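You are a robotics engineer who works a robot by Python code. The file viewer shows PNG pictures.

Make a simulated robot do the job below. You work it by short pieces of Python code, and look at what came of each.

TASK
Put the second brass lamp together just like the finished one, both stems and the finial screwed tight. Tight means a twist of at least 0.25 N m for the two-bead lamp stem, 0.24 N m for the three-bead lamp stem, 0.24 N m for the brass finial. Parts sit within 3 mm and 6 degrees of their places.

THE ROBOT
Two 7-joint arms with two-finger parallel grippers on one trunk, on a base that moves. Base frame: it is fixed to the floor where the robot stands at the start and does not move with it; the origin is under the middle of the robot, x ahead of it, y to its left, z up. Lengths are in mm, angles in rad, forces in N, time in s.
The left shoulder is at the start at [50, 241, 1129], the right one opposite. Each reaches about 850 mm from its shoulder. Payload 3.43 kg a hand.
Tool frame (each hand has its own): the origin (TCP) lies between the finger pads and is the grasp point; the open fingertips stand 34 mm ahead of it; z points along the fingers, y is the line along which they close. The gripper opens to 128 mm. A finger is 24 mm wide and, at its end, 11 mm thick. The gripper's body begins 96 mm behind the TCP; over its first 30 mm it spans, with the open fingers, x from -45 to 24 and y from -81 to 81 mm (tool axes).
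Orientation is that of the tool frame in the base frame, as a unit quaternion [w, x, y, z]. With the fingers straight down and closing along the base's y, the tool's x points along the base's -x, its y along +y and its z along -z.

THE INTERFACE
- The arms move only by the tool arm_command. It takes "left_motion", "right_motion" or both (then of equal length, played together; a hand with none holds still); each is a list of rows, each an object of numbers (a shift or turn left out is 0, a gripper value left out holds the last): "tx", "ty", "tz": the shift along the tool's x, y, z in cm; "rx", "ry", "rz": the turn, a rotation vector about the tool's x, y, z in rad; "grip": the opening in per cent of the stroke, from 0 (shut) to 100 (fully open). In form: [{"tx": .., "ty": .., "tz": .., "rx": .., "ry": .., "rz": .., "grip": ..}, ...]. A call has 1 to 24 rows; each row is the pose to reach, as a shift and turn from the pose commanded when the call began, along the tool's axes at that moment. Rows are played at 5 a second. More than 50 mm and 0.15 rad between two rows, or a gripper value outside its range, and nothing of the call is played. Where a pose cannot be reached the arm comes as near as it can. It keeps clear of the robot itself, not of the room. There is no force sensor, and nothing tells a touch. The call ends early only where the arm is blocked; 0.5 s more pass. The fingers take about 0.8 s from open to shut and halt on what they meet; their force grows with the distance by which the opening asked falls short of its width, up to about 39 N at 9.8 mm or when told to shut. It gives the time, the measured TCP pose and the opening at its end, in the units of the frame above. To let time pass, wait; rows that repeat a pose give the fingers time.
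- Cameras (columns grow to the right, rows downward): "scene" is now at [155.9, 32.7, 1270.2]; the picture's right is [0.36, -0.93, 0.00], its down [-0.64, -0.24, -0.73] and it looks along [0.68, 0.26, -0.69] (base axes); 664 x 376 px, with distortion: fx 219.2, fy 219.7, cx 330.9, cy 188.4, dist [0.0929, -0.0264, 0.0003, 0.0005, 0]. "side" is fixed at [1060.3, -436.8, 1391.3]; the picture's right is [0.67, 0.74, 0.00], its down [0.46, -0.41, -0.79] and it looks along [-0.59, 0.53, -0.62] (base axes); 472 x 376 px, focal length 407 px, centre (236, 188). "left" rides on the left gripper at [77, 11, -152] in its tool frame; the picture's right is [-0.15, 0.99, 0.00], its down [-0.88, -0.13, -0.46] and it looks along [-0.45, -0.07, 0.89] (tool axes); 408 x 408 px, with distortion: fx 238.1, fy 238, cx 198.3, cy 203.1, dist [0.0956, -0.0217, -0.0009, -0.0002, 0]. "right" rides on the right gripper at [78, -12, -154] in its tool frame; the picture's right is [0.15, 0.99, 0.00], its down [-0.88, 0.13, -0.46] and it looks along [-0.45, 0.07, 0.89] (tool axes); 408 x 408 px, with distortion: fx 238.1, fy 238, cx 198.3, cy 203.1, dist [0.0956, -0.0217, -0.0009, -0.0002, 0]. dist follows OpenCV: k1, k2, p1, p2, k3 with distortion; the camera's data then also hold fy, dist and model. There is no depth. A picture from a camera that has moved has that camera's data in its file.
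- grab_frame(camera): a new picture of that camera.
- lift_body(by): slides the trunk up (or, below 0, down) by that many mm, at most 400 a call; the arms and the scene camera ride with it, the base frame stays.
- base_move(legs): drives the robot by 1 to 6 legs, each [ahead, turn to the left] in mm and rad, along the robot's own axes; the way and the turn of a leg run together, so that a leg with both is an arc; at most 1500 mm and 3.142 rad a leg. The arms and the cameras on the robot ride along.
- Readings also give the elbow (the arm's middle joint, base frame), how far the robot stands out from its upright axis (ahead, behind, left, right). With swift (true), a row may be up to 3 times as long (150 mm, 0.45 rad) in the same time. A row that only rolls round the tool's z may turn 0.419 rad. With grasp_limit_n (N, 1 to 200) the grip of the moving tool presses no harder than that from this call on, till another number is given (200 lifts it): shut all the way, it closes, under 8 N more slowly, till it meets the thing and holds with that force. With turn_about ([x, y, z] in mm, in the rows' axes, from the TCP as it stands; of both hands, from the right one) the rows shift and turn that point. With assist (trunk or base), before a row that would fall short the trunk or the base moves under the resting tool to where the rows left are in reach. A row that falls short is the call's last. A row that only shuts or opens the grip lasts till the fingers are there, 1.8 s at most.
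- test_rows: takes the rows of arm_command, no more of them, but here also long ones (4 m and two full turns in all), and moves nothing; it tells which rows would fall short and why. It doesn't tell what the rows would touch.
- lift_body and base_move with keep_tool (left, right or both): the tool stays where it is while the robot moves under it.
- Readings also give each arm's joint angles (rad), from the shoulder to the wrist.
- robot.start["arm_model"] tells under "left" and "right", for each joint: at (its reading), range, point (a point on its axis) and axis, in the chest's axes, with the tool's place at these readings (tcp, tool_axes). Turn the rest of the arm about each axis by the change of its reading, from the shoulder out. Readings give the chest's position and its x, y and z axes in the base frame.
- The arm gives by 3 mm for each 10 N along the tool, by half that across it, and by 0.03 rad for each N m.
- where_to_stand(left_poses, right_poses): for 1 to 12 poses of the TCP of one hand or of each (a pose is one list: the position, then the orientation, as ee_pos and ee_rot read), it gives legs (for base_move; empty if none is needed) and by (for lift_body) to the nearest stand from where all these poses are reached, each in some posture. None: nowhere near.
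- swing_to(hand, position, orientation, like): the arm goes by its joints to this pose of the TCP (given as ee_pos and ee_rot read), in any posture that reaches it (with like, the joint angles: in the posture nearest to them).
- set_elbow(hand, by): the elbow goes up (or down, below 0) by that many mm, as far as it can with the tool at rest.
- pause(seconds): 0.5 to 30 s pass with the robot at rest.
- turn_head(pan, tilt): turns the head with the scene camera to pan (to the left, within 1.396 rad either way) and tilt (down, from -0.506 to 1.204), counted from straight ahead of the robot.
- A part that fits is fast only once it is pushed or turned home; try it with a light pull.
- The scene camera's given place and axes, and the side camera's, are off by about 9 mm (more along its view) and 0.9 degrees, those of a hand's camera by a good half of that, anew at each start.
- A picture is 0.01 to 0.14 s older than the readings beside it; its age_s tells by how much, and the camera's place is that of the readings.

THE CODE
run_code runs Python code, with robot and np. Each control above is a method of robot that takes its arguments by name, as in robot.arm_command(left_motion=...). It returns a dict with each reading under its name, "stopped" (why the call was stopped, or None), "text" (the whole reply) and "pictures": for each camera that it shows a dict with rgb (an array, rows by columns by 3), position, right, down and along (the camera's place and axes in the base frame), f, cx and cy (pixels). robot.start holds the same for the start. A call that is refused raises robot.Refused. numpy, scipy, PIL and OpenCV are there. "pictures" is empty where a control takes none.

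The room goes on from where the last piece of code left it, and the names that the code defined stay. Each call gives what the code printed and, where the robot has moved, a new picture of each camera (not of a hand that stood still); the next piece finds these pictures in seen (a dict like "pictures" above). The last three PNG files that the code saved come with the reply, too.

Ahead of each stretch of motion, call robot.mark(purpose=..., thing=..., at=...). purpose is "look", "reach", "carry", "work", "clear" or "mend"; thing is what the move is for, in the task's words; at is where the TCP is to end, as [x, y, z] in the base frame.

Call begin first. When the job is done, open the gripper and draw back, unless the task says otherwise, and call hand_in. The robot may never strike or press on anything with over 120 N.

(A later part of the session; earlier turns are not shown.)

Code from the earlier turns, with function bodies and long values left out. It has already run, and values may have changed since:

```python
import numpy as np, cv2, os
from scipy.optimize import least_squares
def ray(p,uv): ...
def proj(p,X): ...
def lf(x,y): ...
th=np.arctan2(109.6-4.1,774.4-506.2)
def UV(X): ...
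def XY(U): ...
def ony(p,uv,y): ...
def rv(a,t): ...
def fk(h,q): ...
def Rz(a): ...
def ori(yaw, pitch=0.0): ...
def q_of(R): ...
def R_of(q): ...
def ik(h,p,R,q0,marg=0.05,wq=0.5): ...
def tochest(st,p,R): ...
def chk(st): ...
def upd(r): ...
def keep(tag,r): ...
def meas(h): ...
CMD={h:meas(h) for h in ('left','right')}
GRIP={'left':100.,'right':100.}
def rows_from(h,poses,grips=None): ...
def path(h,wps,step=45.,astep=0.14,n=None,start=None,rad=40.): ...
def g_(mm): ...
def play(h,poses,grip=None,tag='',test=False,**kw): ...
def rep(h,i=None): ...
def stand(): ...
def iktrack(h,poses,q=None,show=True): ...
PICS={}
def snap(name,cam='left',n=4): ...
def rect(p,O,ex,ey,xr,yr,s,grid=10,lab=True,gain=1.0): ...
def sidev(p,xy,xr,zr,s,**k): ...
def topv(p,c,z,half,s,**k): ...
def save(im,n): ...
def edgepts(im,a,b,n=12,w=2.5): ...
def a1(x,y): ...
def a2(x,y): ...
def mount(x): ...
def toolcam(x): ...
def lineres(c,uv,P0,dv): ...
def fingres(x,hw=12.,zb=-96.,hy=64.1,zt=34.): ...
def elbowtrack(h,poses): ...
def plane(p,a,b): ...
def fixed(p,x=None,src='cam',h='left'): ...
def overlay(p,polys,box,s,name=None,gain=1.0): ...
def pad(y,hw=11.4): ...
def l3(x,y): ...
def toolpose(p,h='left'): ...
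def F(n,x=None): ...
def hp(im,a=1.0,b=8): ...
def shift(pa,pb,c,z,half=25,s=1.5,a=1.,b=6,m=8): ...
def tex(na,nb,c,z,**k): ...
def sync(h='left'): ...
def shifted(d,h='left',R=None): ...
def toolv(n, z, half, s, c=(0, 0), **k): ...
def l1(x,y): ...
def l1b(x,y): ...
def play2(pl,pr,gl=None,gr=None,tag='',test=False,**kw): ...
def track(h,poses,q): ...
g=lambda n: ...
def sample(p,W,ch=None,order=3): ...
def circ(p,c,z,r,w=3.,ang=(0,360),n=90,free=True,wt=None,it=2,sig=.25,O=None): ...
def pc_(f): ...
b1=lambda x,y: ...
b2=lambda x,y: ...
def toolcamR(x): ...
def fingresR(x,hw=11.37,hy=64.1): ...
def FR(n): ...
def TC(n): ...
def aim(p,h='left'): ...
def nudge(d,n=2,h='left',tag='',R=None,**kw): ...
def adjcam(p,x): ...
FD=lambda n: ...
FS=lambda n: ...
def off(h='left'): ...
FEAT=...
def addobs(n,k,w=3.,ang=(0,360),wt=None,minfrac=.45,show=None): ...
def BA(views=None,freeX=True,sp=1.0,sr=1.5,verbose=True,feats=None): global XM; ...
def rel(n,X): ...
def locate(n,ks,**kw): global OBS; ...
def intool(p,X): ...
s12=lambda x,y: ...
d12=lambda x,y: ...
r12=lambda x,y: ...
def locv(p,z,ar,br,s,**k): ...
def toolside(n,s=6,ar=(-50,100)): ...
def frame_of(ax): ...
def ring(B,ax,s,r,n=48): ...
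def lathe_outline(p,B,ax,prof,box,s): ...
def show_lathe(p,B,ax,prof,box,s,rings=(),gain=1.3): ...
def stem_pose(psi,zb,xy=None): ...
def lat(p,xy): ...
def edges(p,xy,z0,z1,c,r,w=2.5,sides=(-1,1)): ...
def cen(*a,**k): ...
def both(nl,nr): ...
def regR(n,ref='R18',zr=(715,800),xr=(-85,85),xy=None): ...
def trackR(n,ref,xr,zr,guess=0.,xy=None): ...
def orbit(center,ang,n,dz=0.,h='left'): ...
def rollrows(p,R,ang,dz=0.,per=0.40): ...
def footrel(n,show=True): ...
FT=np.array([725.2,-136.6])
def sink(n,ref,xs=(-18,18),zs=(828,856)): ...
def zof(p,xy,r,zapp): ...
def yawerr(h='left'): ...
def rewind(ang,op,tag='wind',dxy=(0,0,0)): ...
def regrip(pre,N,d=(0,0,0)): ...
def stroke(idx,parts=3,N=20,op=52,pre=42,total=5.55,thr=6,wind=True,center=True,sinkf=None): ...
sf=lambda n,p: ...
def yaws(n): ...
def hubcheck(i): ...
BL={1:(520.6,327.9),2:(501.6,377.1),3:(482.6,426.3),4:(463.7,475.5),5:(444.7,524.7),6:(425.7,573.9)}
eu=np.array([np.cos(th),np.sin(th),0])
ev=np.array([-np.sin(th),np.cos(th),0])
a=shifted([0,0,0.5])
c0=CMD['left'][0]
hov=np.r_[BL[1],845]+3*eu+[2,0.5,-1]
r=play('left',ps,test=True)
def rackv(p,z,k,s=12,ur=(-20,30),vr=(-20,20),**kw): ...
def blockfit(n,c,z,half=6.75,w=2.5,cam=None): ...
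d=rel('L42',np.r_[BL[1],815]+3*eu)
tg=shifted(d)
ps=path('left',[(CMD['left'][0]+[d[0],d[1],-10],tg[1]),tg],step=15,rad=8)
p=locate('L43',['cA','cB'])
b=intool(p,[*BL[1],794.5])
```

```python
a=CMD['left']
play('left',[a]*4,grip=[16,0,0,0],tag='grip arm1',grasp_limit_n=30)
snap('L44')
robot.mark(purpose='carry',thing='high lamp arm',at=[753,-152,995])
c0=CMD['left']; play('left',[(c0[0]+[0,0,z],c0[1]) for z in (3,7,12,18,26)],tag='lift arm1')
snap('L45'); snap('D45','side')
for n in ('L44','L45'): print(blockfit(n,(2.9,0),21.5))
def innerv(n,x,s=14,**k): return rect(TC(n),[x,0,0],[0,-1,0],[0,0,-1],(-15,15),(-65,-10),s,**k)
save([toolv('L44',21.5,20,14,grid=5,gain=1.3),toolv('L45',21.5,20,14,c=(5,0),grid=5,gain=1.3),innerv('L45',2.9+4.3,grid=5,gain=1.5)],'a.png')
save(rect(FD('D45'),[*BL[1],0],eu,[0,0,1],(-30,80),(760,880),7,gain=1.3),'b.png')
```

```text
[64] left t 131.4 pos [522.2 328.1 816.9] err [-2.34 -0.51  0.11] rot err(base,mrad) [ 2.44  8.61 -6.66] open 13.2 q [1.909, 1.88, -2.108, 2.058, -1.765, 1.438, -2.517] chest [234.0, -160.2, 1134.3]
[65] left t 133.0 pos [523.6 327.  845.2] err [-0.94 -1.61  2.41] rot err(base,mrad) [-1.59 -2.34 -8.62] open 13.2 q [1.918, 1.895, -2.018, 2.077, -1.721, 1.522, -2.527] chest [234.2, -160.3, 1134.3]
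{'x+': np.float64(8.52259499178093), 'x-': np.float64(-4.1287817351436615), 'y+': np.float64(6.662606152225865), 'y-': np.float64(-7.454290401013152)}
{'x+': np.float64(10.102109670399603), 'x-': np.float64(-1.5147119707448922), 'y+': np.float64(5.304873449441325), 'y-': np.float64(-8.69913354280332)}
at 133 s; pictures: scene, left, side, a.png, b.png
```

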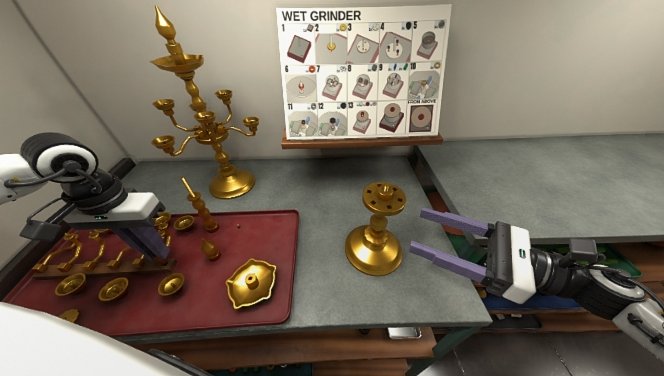

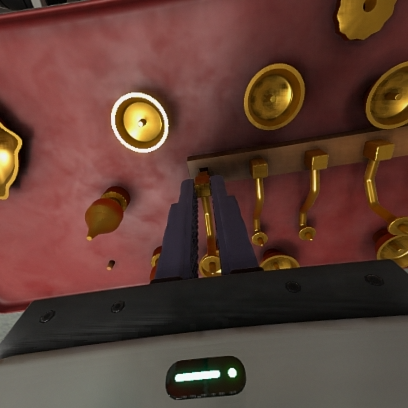

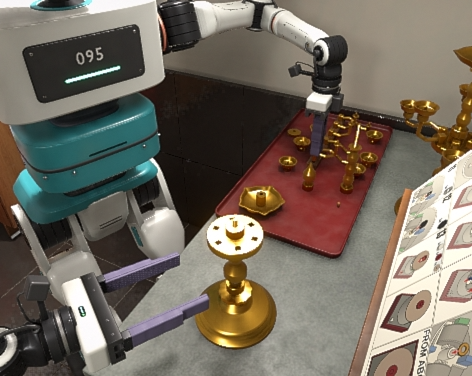

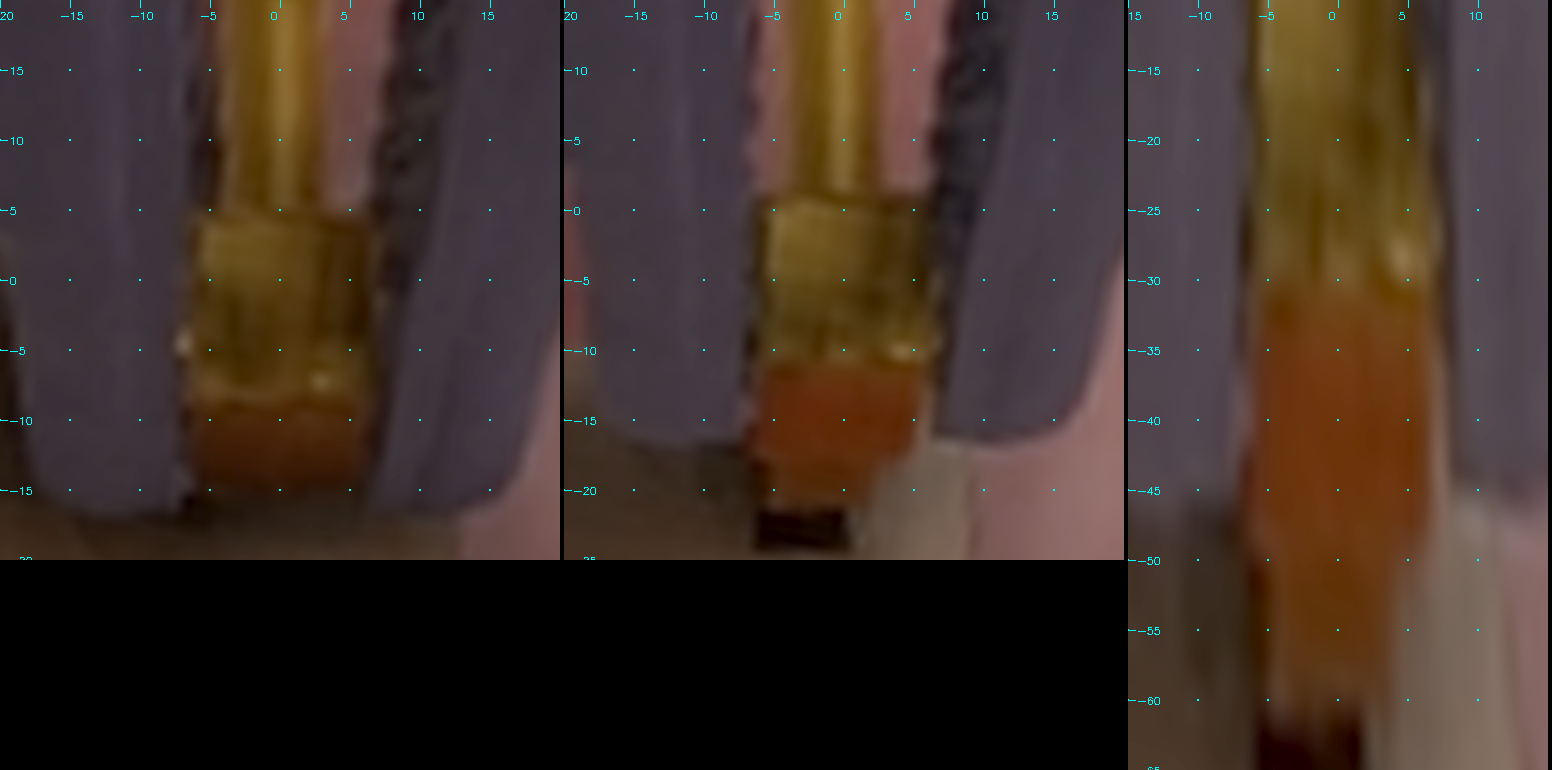

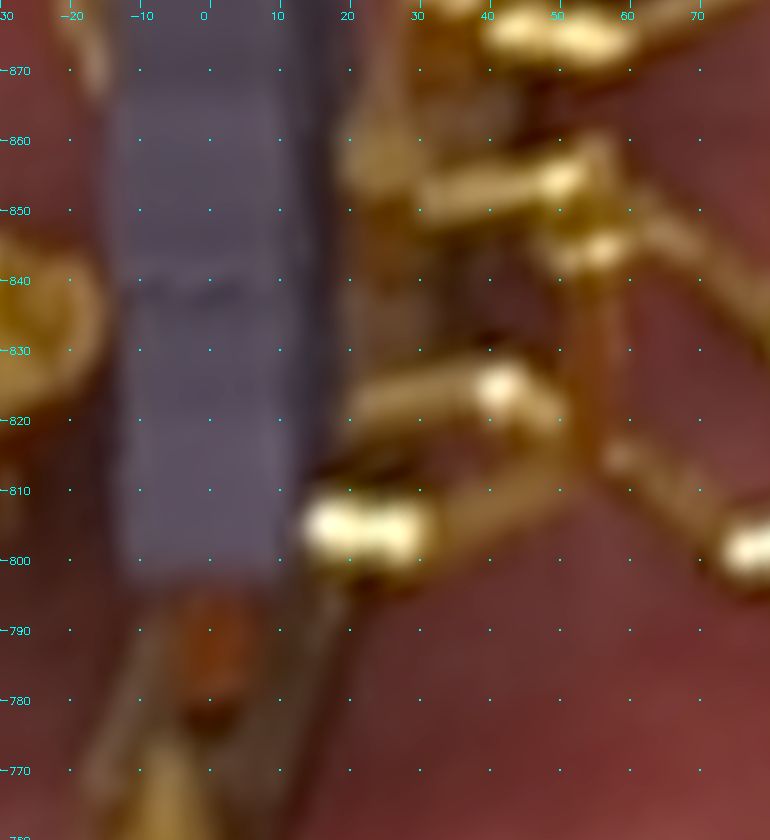

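```python
def az(a): return np.array([np.cos(a),np.sin(a),0.])
HZ=956.5
def hover_pose(al,xb,zt,gap):
    R=ori(al); return (np.r_[FT,0]+(32+xb)*az(al)+[2.2,1.2,HZ+gap+zt-1],R)
al=np.radians(-30); tg=hover_pose(al,2.6,56.5,12)
c0=CMD['left'][0]
ps=path('left',[(c0+[0,-15,65],ori(th)),([600,100,1020],ori(0)),(tg[0]+[-12,15,35],tg[1]),(tg[0]+[0,0,12],tg[1]),tg],rad=25,step=42)
r=play('left',ps,test=True); assert 'every row' in r['text']
play('left',ps,grip=[0]*len(ps),tag='arm1 hover',grasp_limit_n=200)
snap('L46',n=6); snap('R46','right',6); snap('D46','side')
def radv(p,al,rr=(-20,110),zr=(935,1040),s=8,**k): return rect(p,[*FT,0],az(al),[0,0,1],rr,zr,s,**k)
save(radv(FR('R46'),al,gain=1.3,grid=5),'a.png')
p=F('L46'); save([rect(p,[*FT,HZ],-az(al+np.pi/2),az(al),(-50,50),(-50,50),8,gain=1.3,grid=5),toolv('L46',28,20,16,c=(5,0),grid=5,gain=1.3)],'b.png')
```

```text
17 every row is in reach
[66] left t 136.9 pos [ 755.  -154.7 1026.8] err [-2.36 -2.    2.8 ] rot err(base,mrad) [-2.45 -1.41 -2.24] open 13.2 q [1.901, 0.14, -1.67, 1.145, -1.253, 1.655, -2.63] chest [234.2, -158.9, 1132.3]
at 137 s; pictures: scene, left, side, a.png, b.png
```

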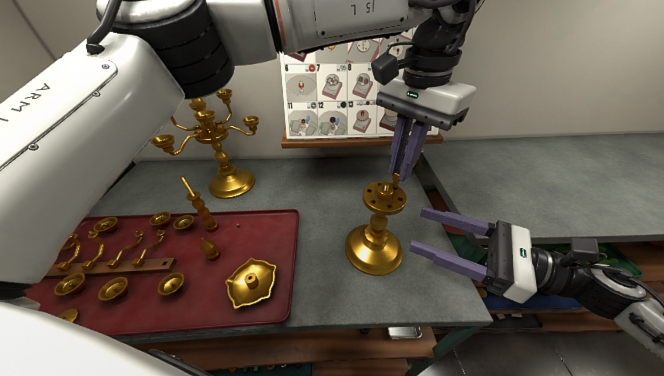

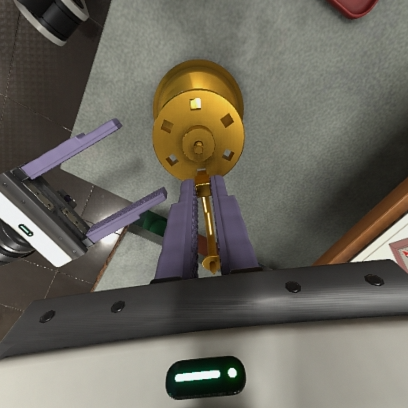

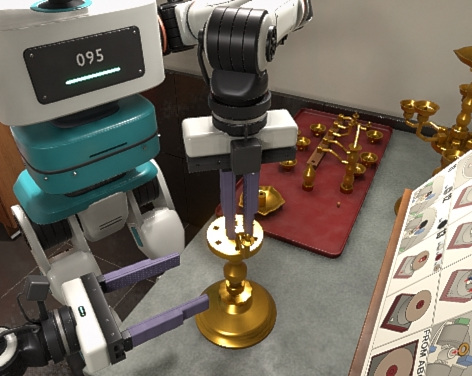

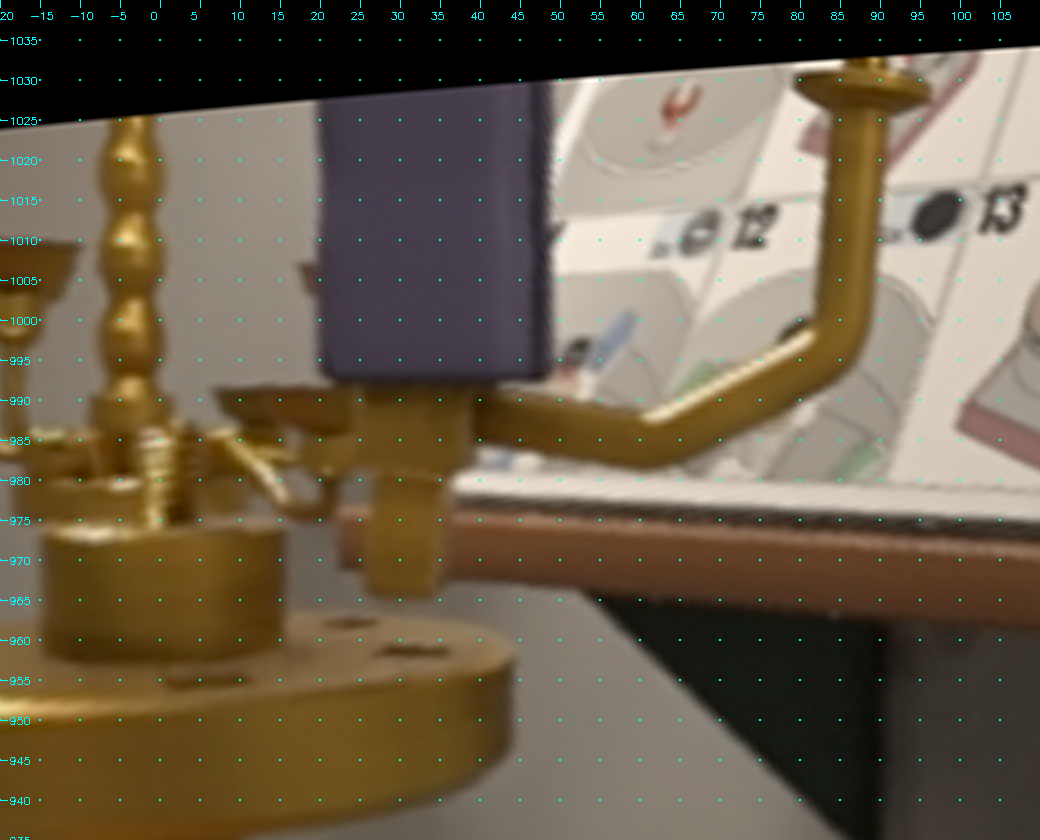

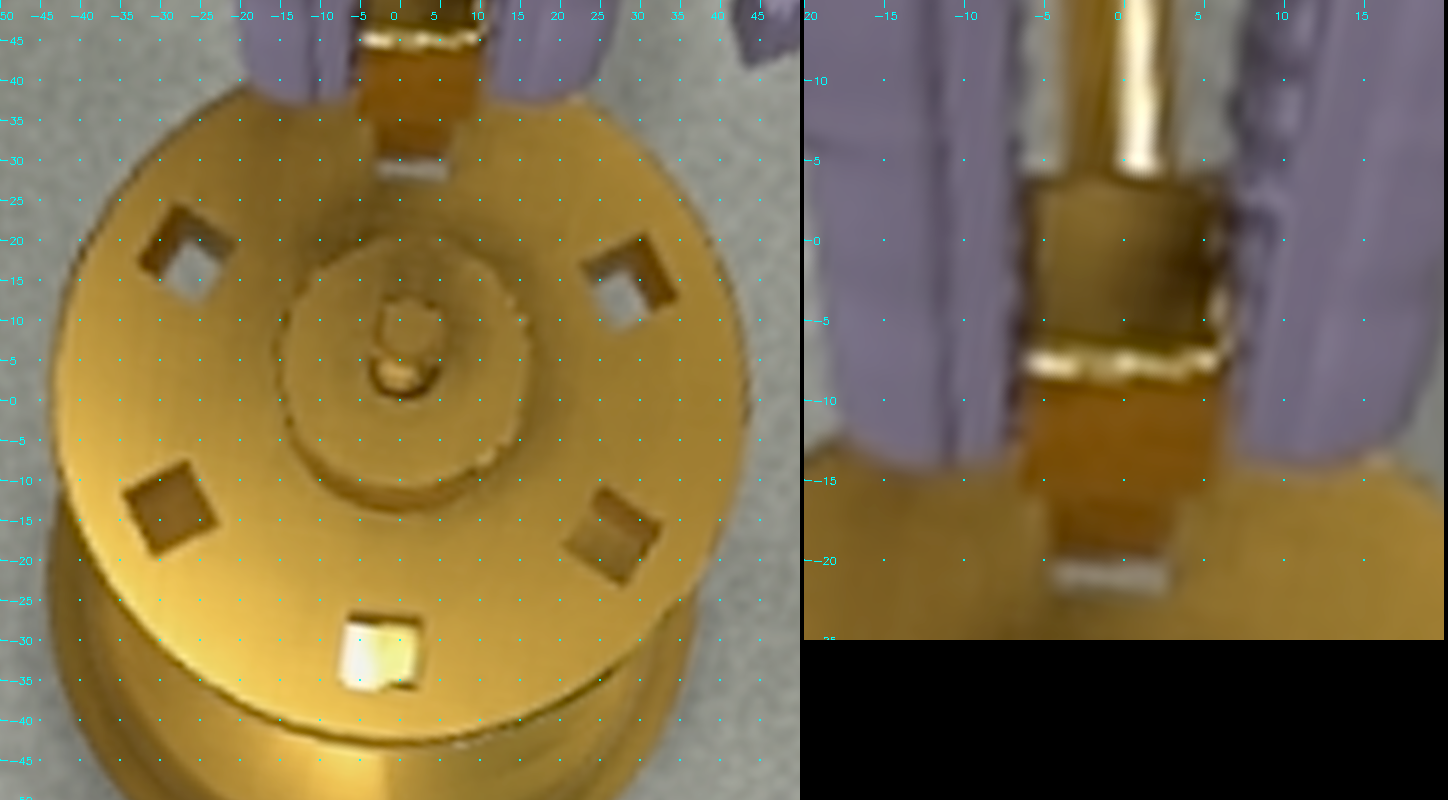

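```python
HUB=dict(c=FT.copy(),yaw=np.radians(-34),z=HZ)
def edge1(p,P0,nrm,tan,w,span,z):
    ts=np.linspace(-w,w,41); ss=np.linspace(-span,span,5)
    XY_=np.array(P0)[None,None,:]+ts[None,:,None]*np.array(nrm)+ss[:,None,None]*np.array(tan)
    V,ok=sample(p,np.concatenate([XY_,np.full(XY_.shape[:2]+(1,),z)],-1))
    if not ok.all(): return None
    g=np.linalg.norm(np.gradient(V.mean(0),axis=0),axis=1); k=g.argmax()
    if k in (0,40): return None
    a=b=k
    while a>0 and g[a-1]>.55*g[k]: a-=1
    while b<40 and g[b+1]>.55*g[k]: b+=1
    ww=g[a:b+1]-.55*g[k]; return np.array(P0)+np.array(nrm)*(ww@ts[a:b+1]/ww.sum())
def hubfit(n,skip=(),al=None,c=None,yaw=None,verbose=True,ws=(3.,1.5,1.2),rim=True,freez=True):
    p=F(n); c=np.array(HUB['c'] if c is None else c,float); yaw=HUB['yaw'] if yaw is None else yaw; z=HUB['z']
    cam_az=np.arctan2(p['Rt'][1,0],p['Rt'][0,0])
    for w in ws:
        obs=[]
        for k in range(6):
            if k in skip: continue
            a=yaw+k*np.pi/3; e1=az(a)[:2]; e2=az(a+np.pi/2)[:2]; hc=c+32*e1
            for j,(nn,tt) in enumerate(((e1,e2),(-e1,e2),(e2,e1),(-e2,e1))):
                for o in (-2,2):
                    q=edge1(p,hc+4.65*nn+o*tt,nn,tt,w,1.,z)
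                    if q is not None: obs.append((k,j,proj(p,[*q,z])))
        if rim:
            for a in cam_az+np.radians(np.r_[60:140:4,-140:-60:4]):
                nn=az(a)[:2]; q=edge1(p,c+43.1*nn,nn,az(a+np.pi/2)[:2],w,.5,z)
                if q is not None: obs.append((-1,0,proj(p,[*q,z])))
        D=ray(p,np.array([o[2] for o in obs])); K=np.array([o[0] for o in obs]); J=np.array([o[1] for o in obs])
        def res(x):
            Q=p['position'][:2]+D[:,:2]*((x[3]-p['position'][2])/D[:,2])[:,None]-x[:2]
            a=x[2]+K*np.pi/3; u=Q[:,0]*np.cos(a)+Q[:,1]*np.sin(a)-32.0; v=-Q[:,0]*np.sin(a)+Q[:,1]*np.cos(a)
            r=np.choose(J,[u,-u,v,-v])-x[4]; r=np.where(K<0,np.linalg.norm(Q,axis=1)-x[5],r)
            return np.r_[r,(x[3]-HUB['z'])*(0.15 if freez else 10),(x[4]-4.65)*.5,(x[5]-43.1)*.5]
        s=least_squares(res,[*c,yaw,z,4.65,43.1],loss='cauchy',f_scale=.25); c=s.x[:2]; yaw=s.x[2]; z=s.x[3]
    good=np.abs(s.fun[:-3])<.6
    if verbose: print(n,'hub',c,'yaw %.2f z %.1f half %.2f R %.2f n %d/%d rms %.2f'%(np.degrees(yaw),z,s.x[4],s.x[5],good.sum(),len(good),np.sqrt(np.mean(s.fun[:-3][good]**2))))
    return dict(c=c,yaw=yaw,z=z,p=p)
h=hubfit('L46',skip=(0,)); HUB['yaw']=h['yaw']; HUB['c']=h['c']
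def pegerr(h,k,PT):
    p=h['p']; hole=np.r_[h['c'],h['z']]+32*az(h['yaw']+k*np.pi/3); peg=p['tcp']+p['Rt']@PT; e=peg-hole
    a=h['yaw']+k*np.pi/3; hy=np.arctan2(-p['Rt'][1,0],-p['Rt'][0,0]); dy=(hy-a+np.pi)%(2*np.pi)-np.pi
    print('peg - hole: radial %.2f tang %.2f gap %.2f  yaw %.2f deg'%(e@az(a),e@az(a+np.pi/2),e[2],np.degrees(dy))); return e,dy
PT=np.array([3.8,0,61.]); e,dy=pegerr(h,0,PT)
def movept(PT,d,Rn=None,n=2,tag=''):
    p0,R0_=CMD['left']; Rn=R0_ if Rn is None else Rn
    return play('left',path('left',[(p0+R0_@PT+np.array(d)-Rn@PT,Rn)],n=n),tag=tag)
movept(PT,[-e[0],-e[1],3.5-e[2]],ori(al-dy,0.056),n=3,tag='arm1 align')
snap('L47',n=6); snap('R47','right',6)
h=hubfit('L47',skip=(0,)); e,dy=pegerr(h,0,PT)
save([radv(FR('R47'),h['yaw'],rr=(10,100),zr=(945,1030),gain=1.3,grid=5),toolv('L47',61,16,20,c=(5,0),grid=5,gain=1.3)],'a.png')
```

```text
L46 hub [ 725.64 -136.88] yaw -33.73 z 956.8 half 4.68 R 43.69 n 67/78 rms 0.19
peg - hole: radial -1.27 tang 1.15 gap 9.02  yaw 3.63 deg
[67] left t 137.9 pos [ 752.5 -153.9 1021.5] err [-2.3  -1.23  2.9 ] rot err(base,mrad) [ 4.56  0.24 -3.88] open 13.2 q [1.895, 0.187, -1.663, 1.239, -1.285, 1.6, -2.649] chest [234.2, -158.8, 1132.3]
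L47 hub [ 725.7  -136.76] yaw -33.78 z 956.5 half 4.69 R 43.79 n 72/80 rms 0.14
peg - hole: radial -0.78 tang 0.75 gap 3.87  yaw -0.06 deg
at 138 s; pictures: scene, left, side, a.png
```

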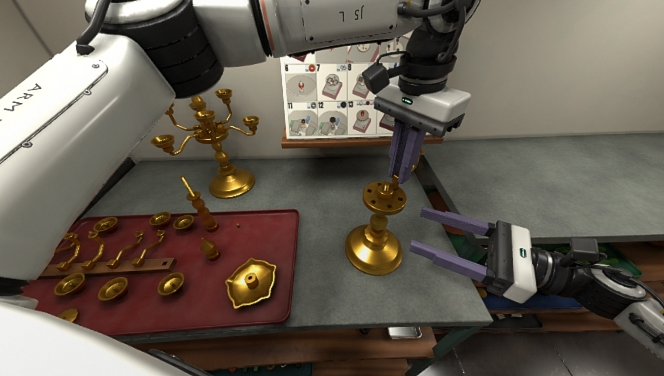

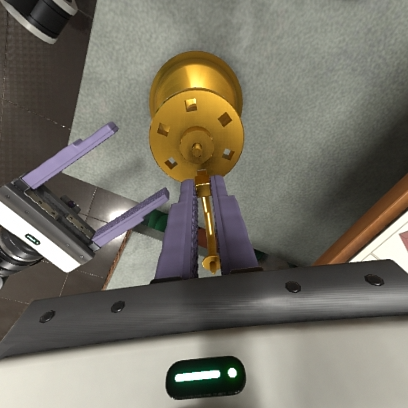

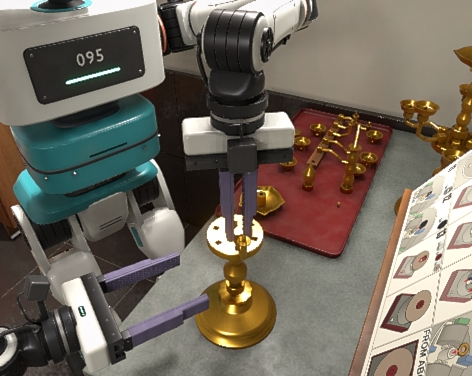

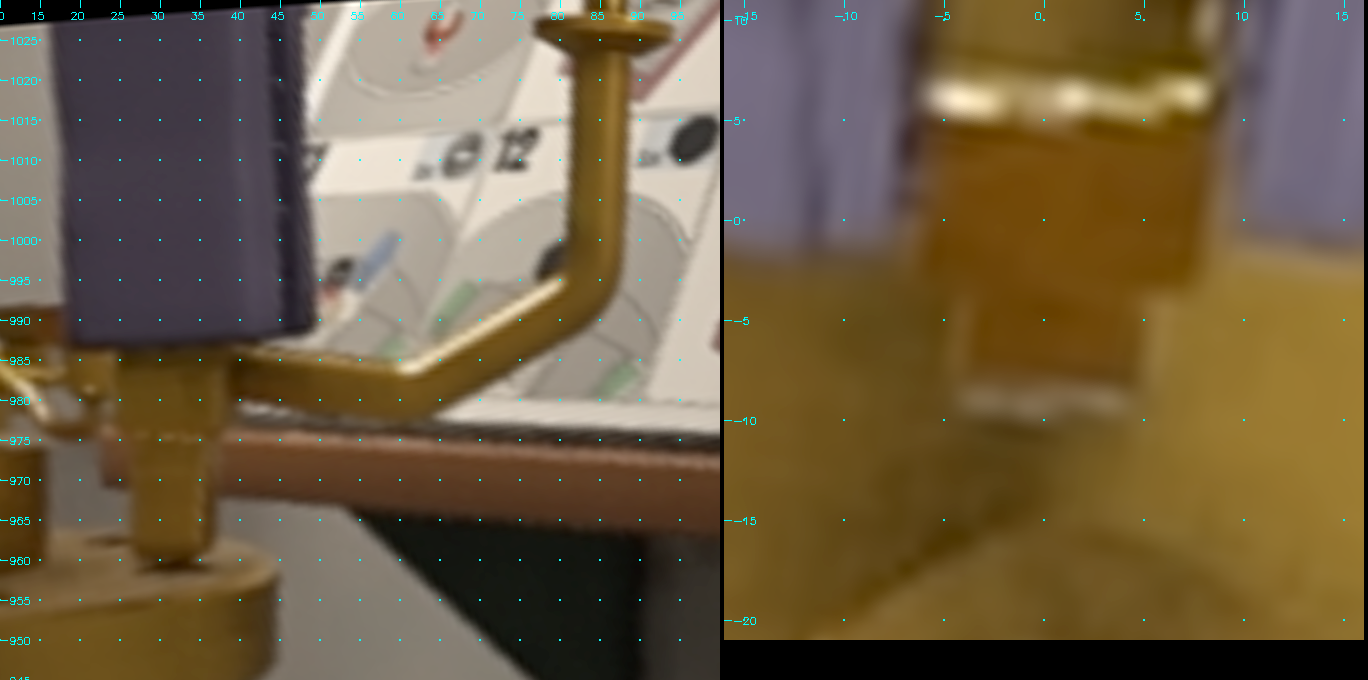

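```python
c0=CMD['left']; dd=0.25*az(h['yaw'])
play('left',[(c0[0]+dd+[0,0,-z],c0[1]) for z in (2,4.5,7)],tag='arm1 enter')
snap('L48',n=4); snap('R48','right',4)
PT=np.array([3.2,-0.3,63.]); h=hubfit('L48',skip=(0,)); e,dy=pegerr(h,0,PT)
save([radv(FR('R48'),h['yaw'],rr=(-50,100),zr=(925,1030),s=7,gain=1.3,grid=5),toolv('L48',28,16,16,c=(5,0),grid=5,gain=1.3)],'a.png')
```

```text
[68] left t 138.9 pos [ 752.5 -153.7 1011.8] err [-2.51 -0.89  0.2 ] rot err(base,mrad) [ 0.12 -0.45 -1.47] open 13.2 q [1.883, 0.194, -1.684, 1.258, -1.288, 1.569, -2.644] chest [232.7, -158.9, 1134.4]
L48 hub [ 725.21 -136.27] yaw -32.70 z 956.4 half 4.69 R 43.75 n 71/79 rms 0.12
peg - hole: radial 0.62 tang -0.30 gap -7.66  yaw -1.08 deg
at 139 s; pictures: scene, left, side, a.png
```

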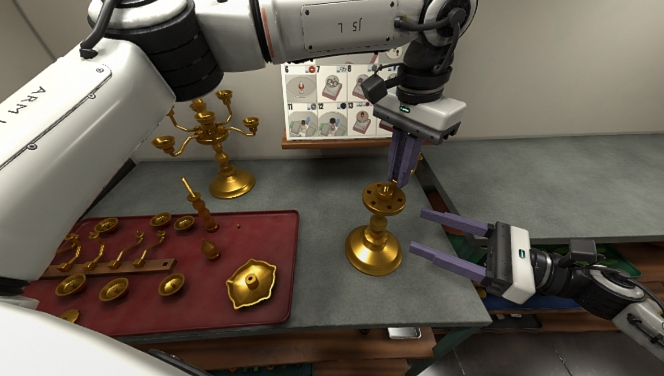

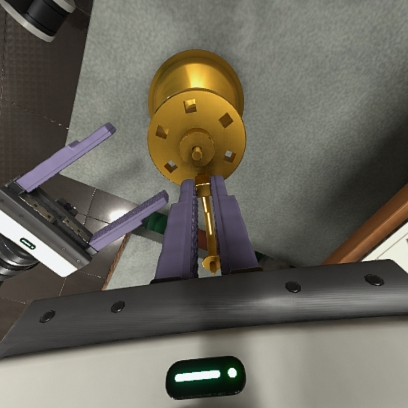

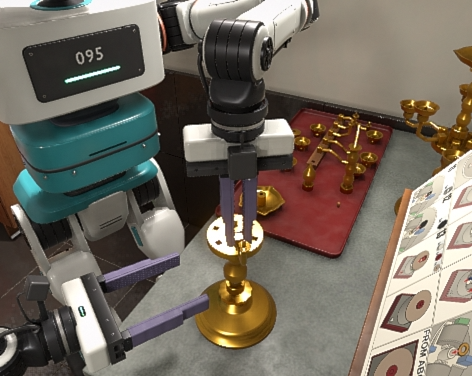

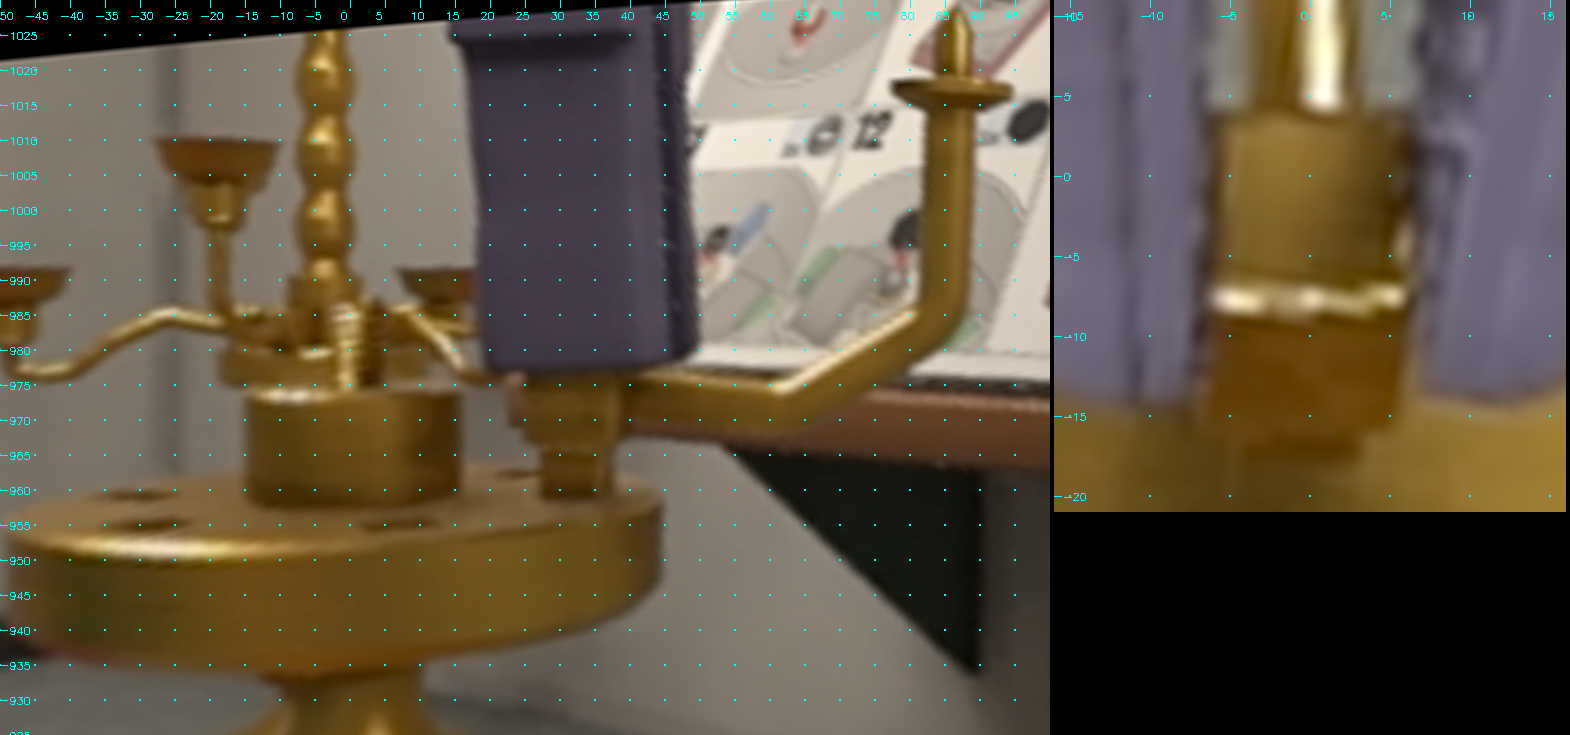

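```python
c0=CMD['left']
play('left',[(c0[0]+[0,0,-z],c0[1]) for z in (3,6,9,11.5)],tag='arm1 home')
snap('L49',n=4); snap('R49','right',4)
h=hubfit('L49',skip=(0,)); e,dy=pegerr(h,0,PT)
save([radv(FR('R49'),h['yaw'],rr=(-50,100),zr=(925,1030),s=7,gain=1.3,grid=5),toolv('L49',28,16,16,c=(5,0),grid=5,gain=1.3)],'a.png')
```

```text
[69] left t 140.0 pos [ 753.1 -154.3 1004.2] err [-1.91 -1.49  4.1 ] rot err(base,mrad) [-7.35 -4.45 -1.59] open 13.2 q [1.871, 0.206, -1.688, 1.283, -1.302, 1.546, -2.632] chest [232.6, -159.0, 1134.4]
L49 hub [ 726.65 -137.52] yaw -33.04 z 956.6 half 4.71 R 43.86 n 72/80 rms 0.15
peg - hole: radial 0.15 tang -0.13 gap -15.46  yaw -0.70 deg
at 140 s; pictures: scene, left, side, a.png
```

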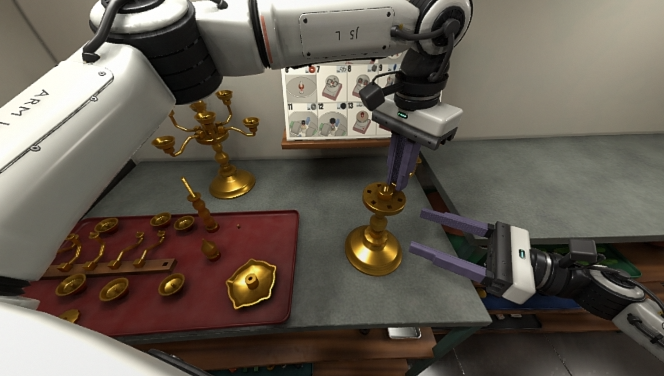

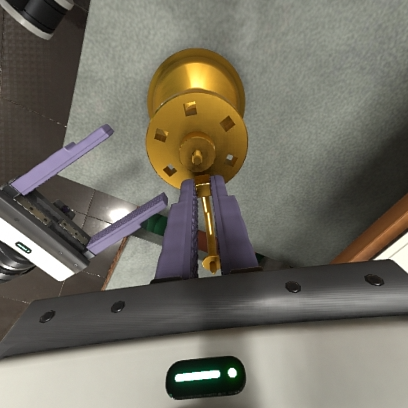

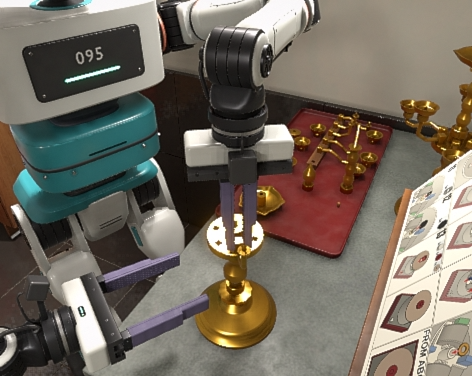

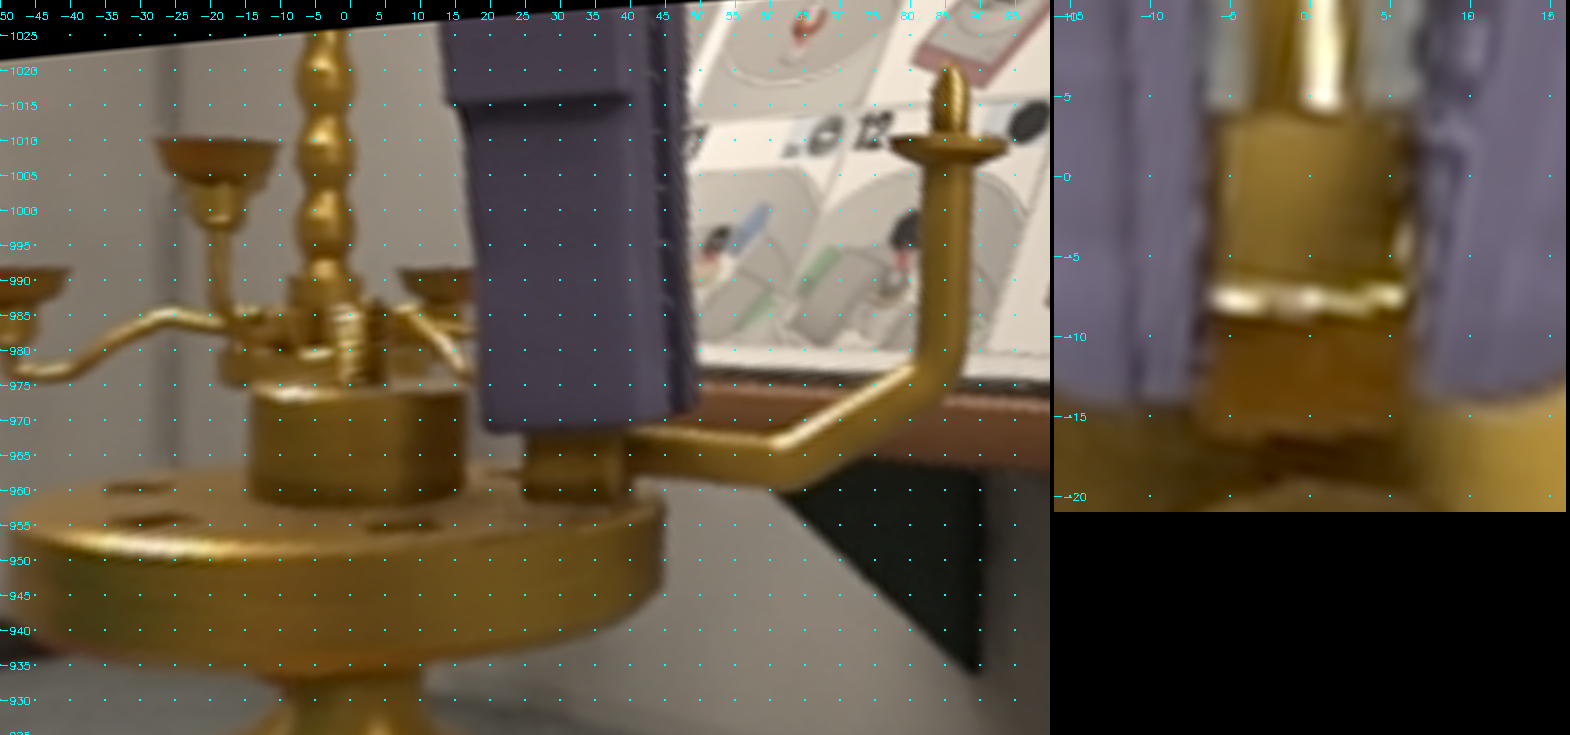

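```python
robot.mark(purpose='work',thing='high lamp arm',at=[753,-154,1007])
nudge([0,0,6.5],n=3,tag='pull test')
snap('L50',n=4); snap('R50','right',4)
h=hubfit('L50',skip=(0,)); e,dy=pegerr(h,0,PT)
save([radv(FR('R50'),h['yaw'],rr=(-50,100),zr=(925,1030),s=7,gain=1.3,grid=5),toolv('L50',28,16,16,c=(5,0),grid=5,gain=1.3)],'a.png')
```

```text
[70] left t 140.9 pos [ 753.5 -153.5 1004.2] err [-1.51 -0.69 -2.4 ] rot err(base,mrad) [-6.2  -0.63 -1.62] open 13.2 q [1.873, 0.202, -1.686, 1.274, -1.297, 1.555, -2.635] chest [233.0, -159.0, 1134.3]
L50 hub [ 726.43 -136.39] yaw -32.86 z 955.3 half 4.69 R 43.72 n 74/79 rms 0.17
peg - hole: radial 0.54 tang -0.29 gap -14.21  yaw -0.85 deg
at 141 s; pictures: scene, side, a.png
```

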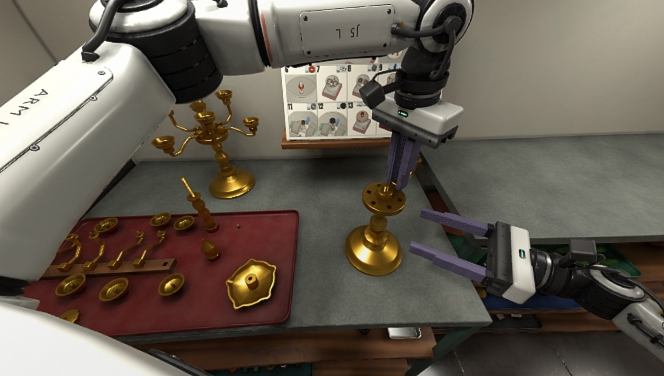

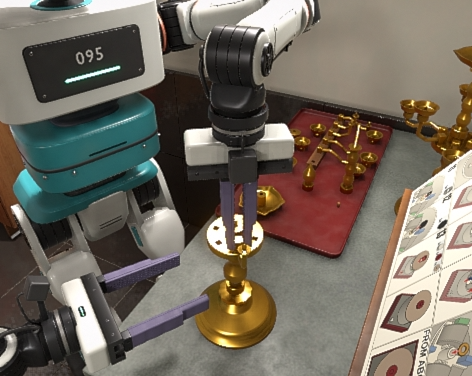

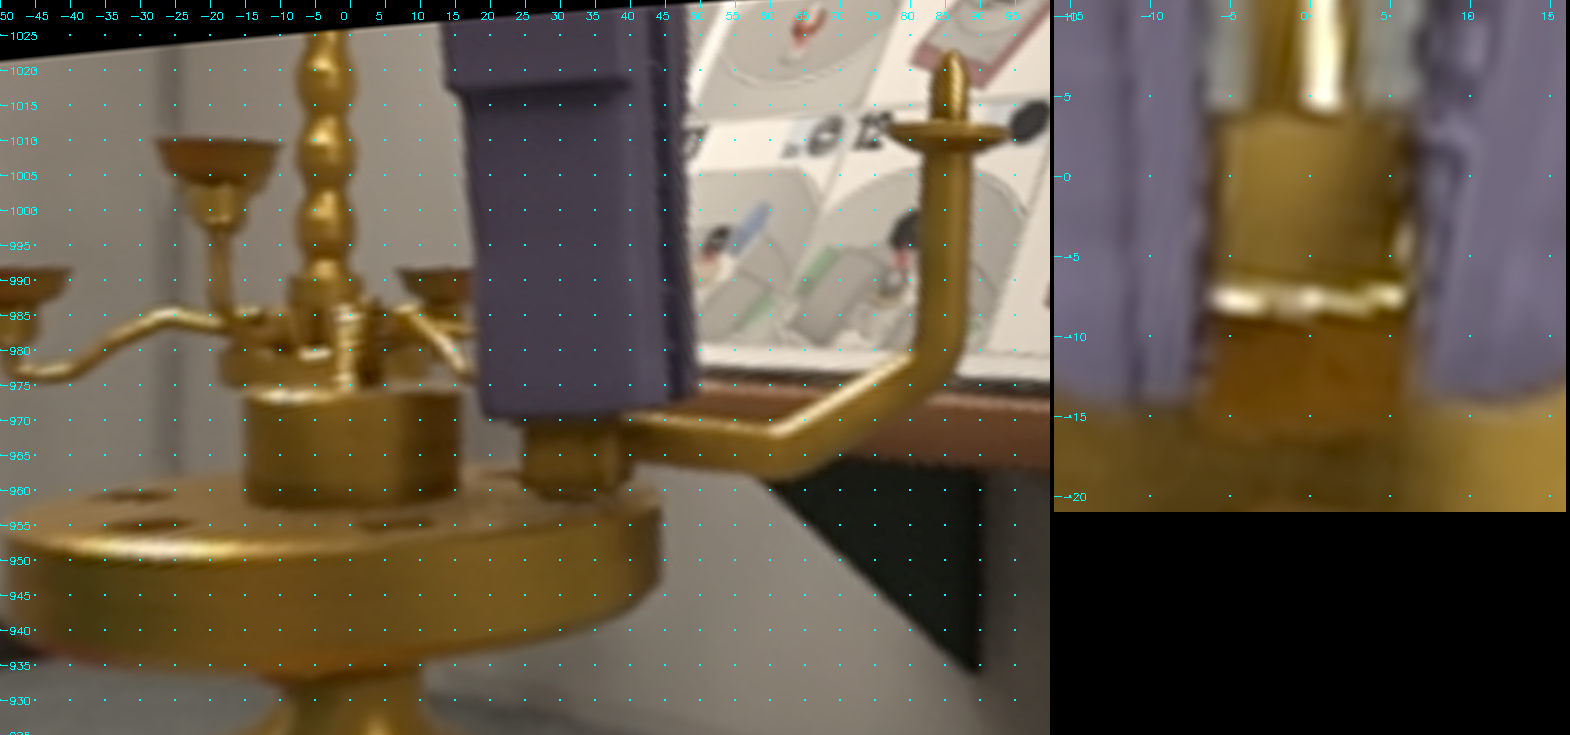

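```python
a=shifted([0,0,-4.5])
play('left',[shifted([0,0,-3]),a,a,a,a],grip=[0,0,0,21,21],tag='release arm1')
robot.mark(purpose='clear',thing='high lamp arm',at=[753,-154,1060])
def to_rack(k,yaw_mid=None,hover=845,lift=70,op=28,extra=()):
    c0,Rc=CMD['left']; y0=np.arctan2(-Rc[1,0],-Rc[0,0]) if yaw_mid is None else yaw_mid
    hov=np.r_[BL[k],hover]+3*eu+[1.5,0.3,0]
    f=lambda s: ori(y0+(th-y0)*s)
    ps=path('left',[(c0+[0,0,lift],ori(y0)),([640,40,1045],f(0.45)),([535,240,960],f(0.85)),(hov+[8,-20,55],f(1)),(hov,f(1))],rad=30,astep=0.148)
    r=play('left',ps,test=True); assert 'every row' in r['text']
    robot.mark(purpose='reach',thing='lamp arm',at=[*BL[k],814])
    g0=GRIP['left']*1.28
    play('left',ps,grip=[g0]*3+[op]*(len(ps)-3),tag='over arm%d'%k)
to_rack(2)
snap('L51'); snap('R51','right')
p=locate('L51',['cA','cB','cC']); b=intool(p,[*BL[2],794.5]); print(b,blockfit('L51',b,b[2]))
save([radv(FR('R51'),h['yaw'],rr=(-50,100),zr=(925,1030),s=7,gain=1.3,grid=5),toolv('L51',b[2],16,16,c=b[:2],grid=5,gain=1.3)],'a.png')
```

```text
[71] left t 142.4 pos [ 753.6 -153.4 1003.6] err [-1.41 -0.59  1.5 ] rot err(base,mrad) [-1.22  2.04 -1.54] open 21.3 q [1.869, 0.199, -1.688, 1.271, -1.302, 1.555, -2.635] chest [232.6, -158.7, 1134.4]
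18 every row is in reach
[72] left t 146.5 pos [505.9 380.7 844.4] err [-0.05  2.63 -0.6 ] rot err(base,mrad) [ 2.34 -1.59 -6.66] open 28.2 q [1.937, 1.979, -1.97, 1.967, -1.728, 1.569, -2.721] chest [232.9, -158.4, 1128.3]
L51 cA (484.93, 264.85) z 790.1 r 24.12 n 60/60 rms 0.12 
L51 cB (442.49, 369.22) z 790.1 r 24.10 n 60/60 rms 0.10 
L51 cC (422.95, 464.88) z 790.1 r 24.12 n 60/60 rms 0.08 
L51 adj [ 0.46 -1.05 -0.51 -0.07 -0.05  0.31] tcp [506.36 379.65 843.89]
[ 5.51 -1.17 49.38] {'x+': np.float64(11.579651278456383), 'x-': np.float64(-1.7168133505949736), 'y+': np.float64(4.256616642683002), 'y-': np.float64(-7.910642021275571)}
at 146 s; pictures: scene, left, side, a.png
```

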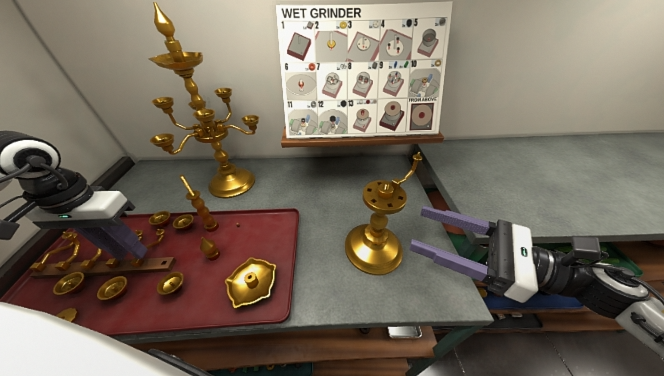

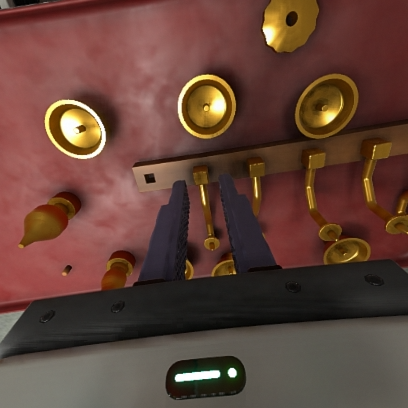

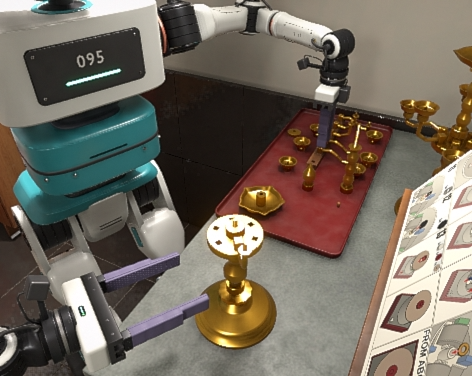

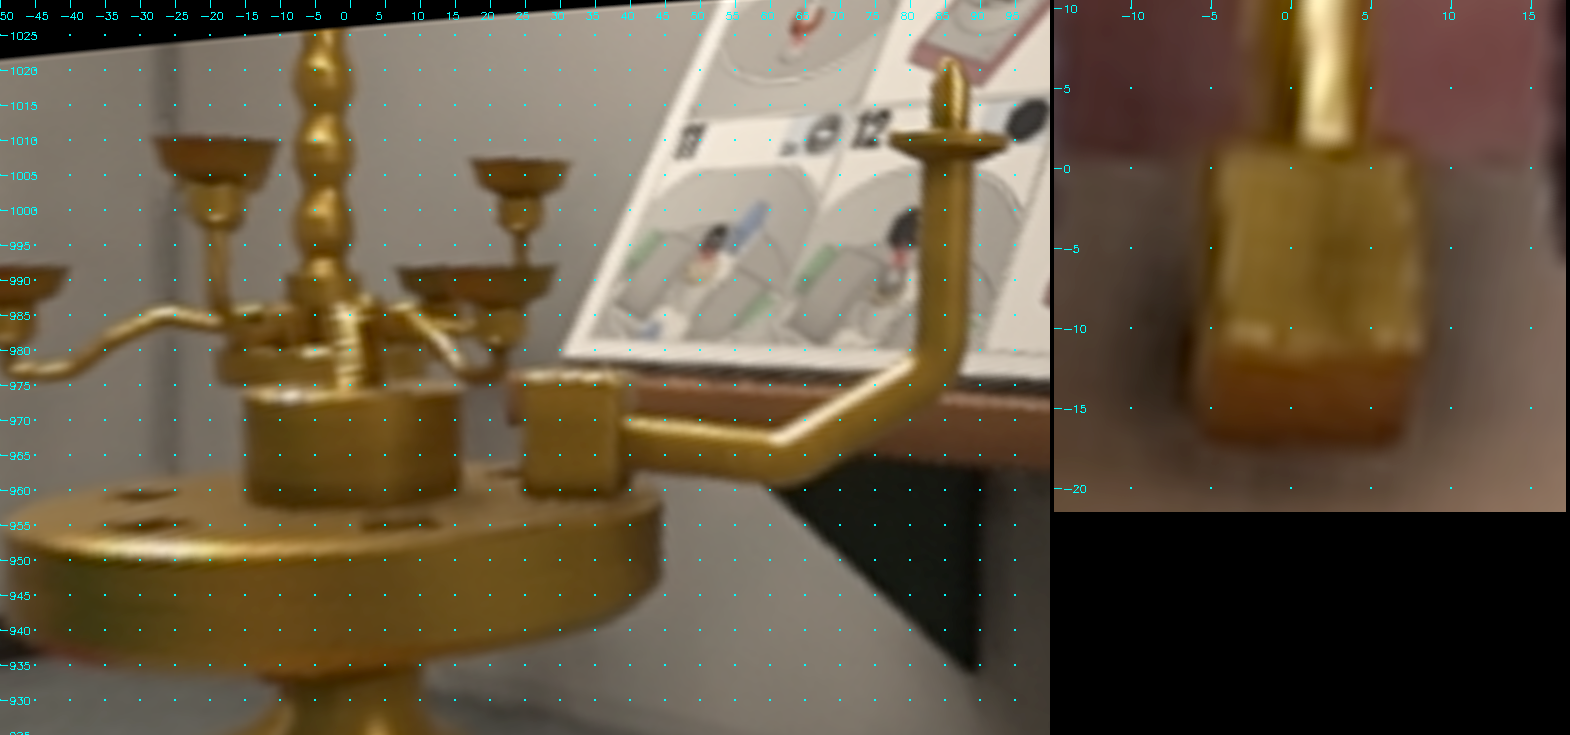

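```python
save(PICS['L51']['rgb'],'a.png')
```

```text
at 146 s; pictures: a.png
```

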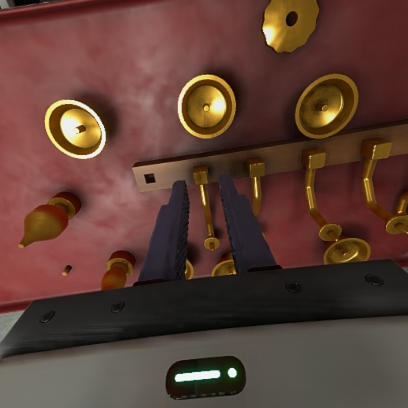

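```python
p=F('L51'); print(p['tcp'], intool(p,[*BL[2],794.5]))
d=rel('L51',np.r_[BL[2],815]+3*eu)-0.5*ev
print(d)
robot.mark(purpose='reach',thing='lamp arm',at=list(np.r_[BL[2],815]+3*eu))
tg=shifted(d)
ps=path('left',[(tg[0]+[0,0,14],tg[1]),tg],n=3,rad=0)
play('left',ps,tag='down to arm2')
snap('L52')
print(blockfit('L52',(3,0),20.5))
save(toolv('L52',20.5,25,12),'a.png')
```

```text
[506.36 379.65 843.89] [ 5.51 -1.17 49.38]
[ -1.72  -2.35 -28.89]
[73] left t 147.3 pos [500.8 374.9 815.8] err [-3.43 -0.82 -0.31] rot err(base,mrad) [ 2.34 -1.59 -6.66] open 28.2 q [1.899, 1.981, -2.039, 1.972, -1.758, 1.471, -2.705] chest [232.9, -158.4, 1128.3]
{'x+': np.float64(7.419934018955167), 'x-': np.float64(-5.5553041774094805), 'y+': np.float64(7.446954413942746), 'y-': np.float64(-4.775784084802235)}
at 147 s; pictures: scene, left, side, a.png
```

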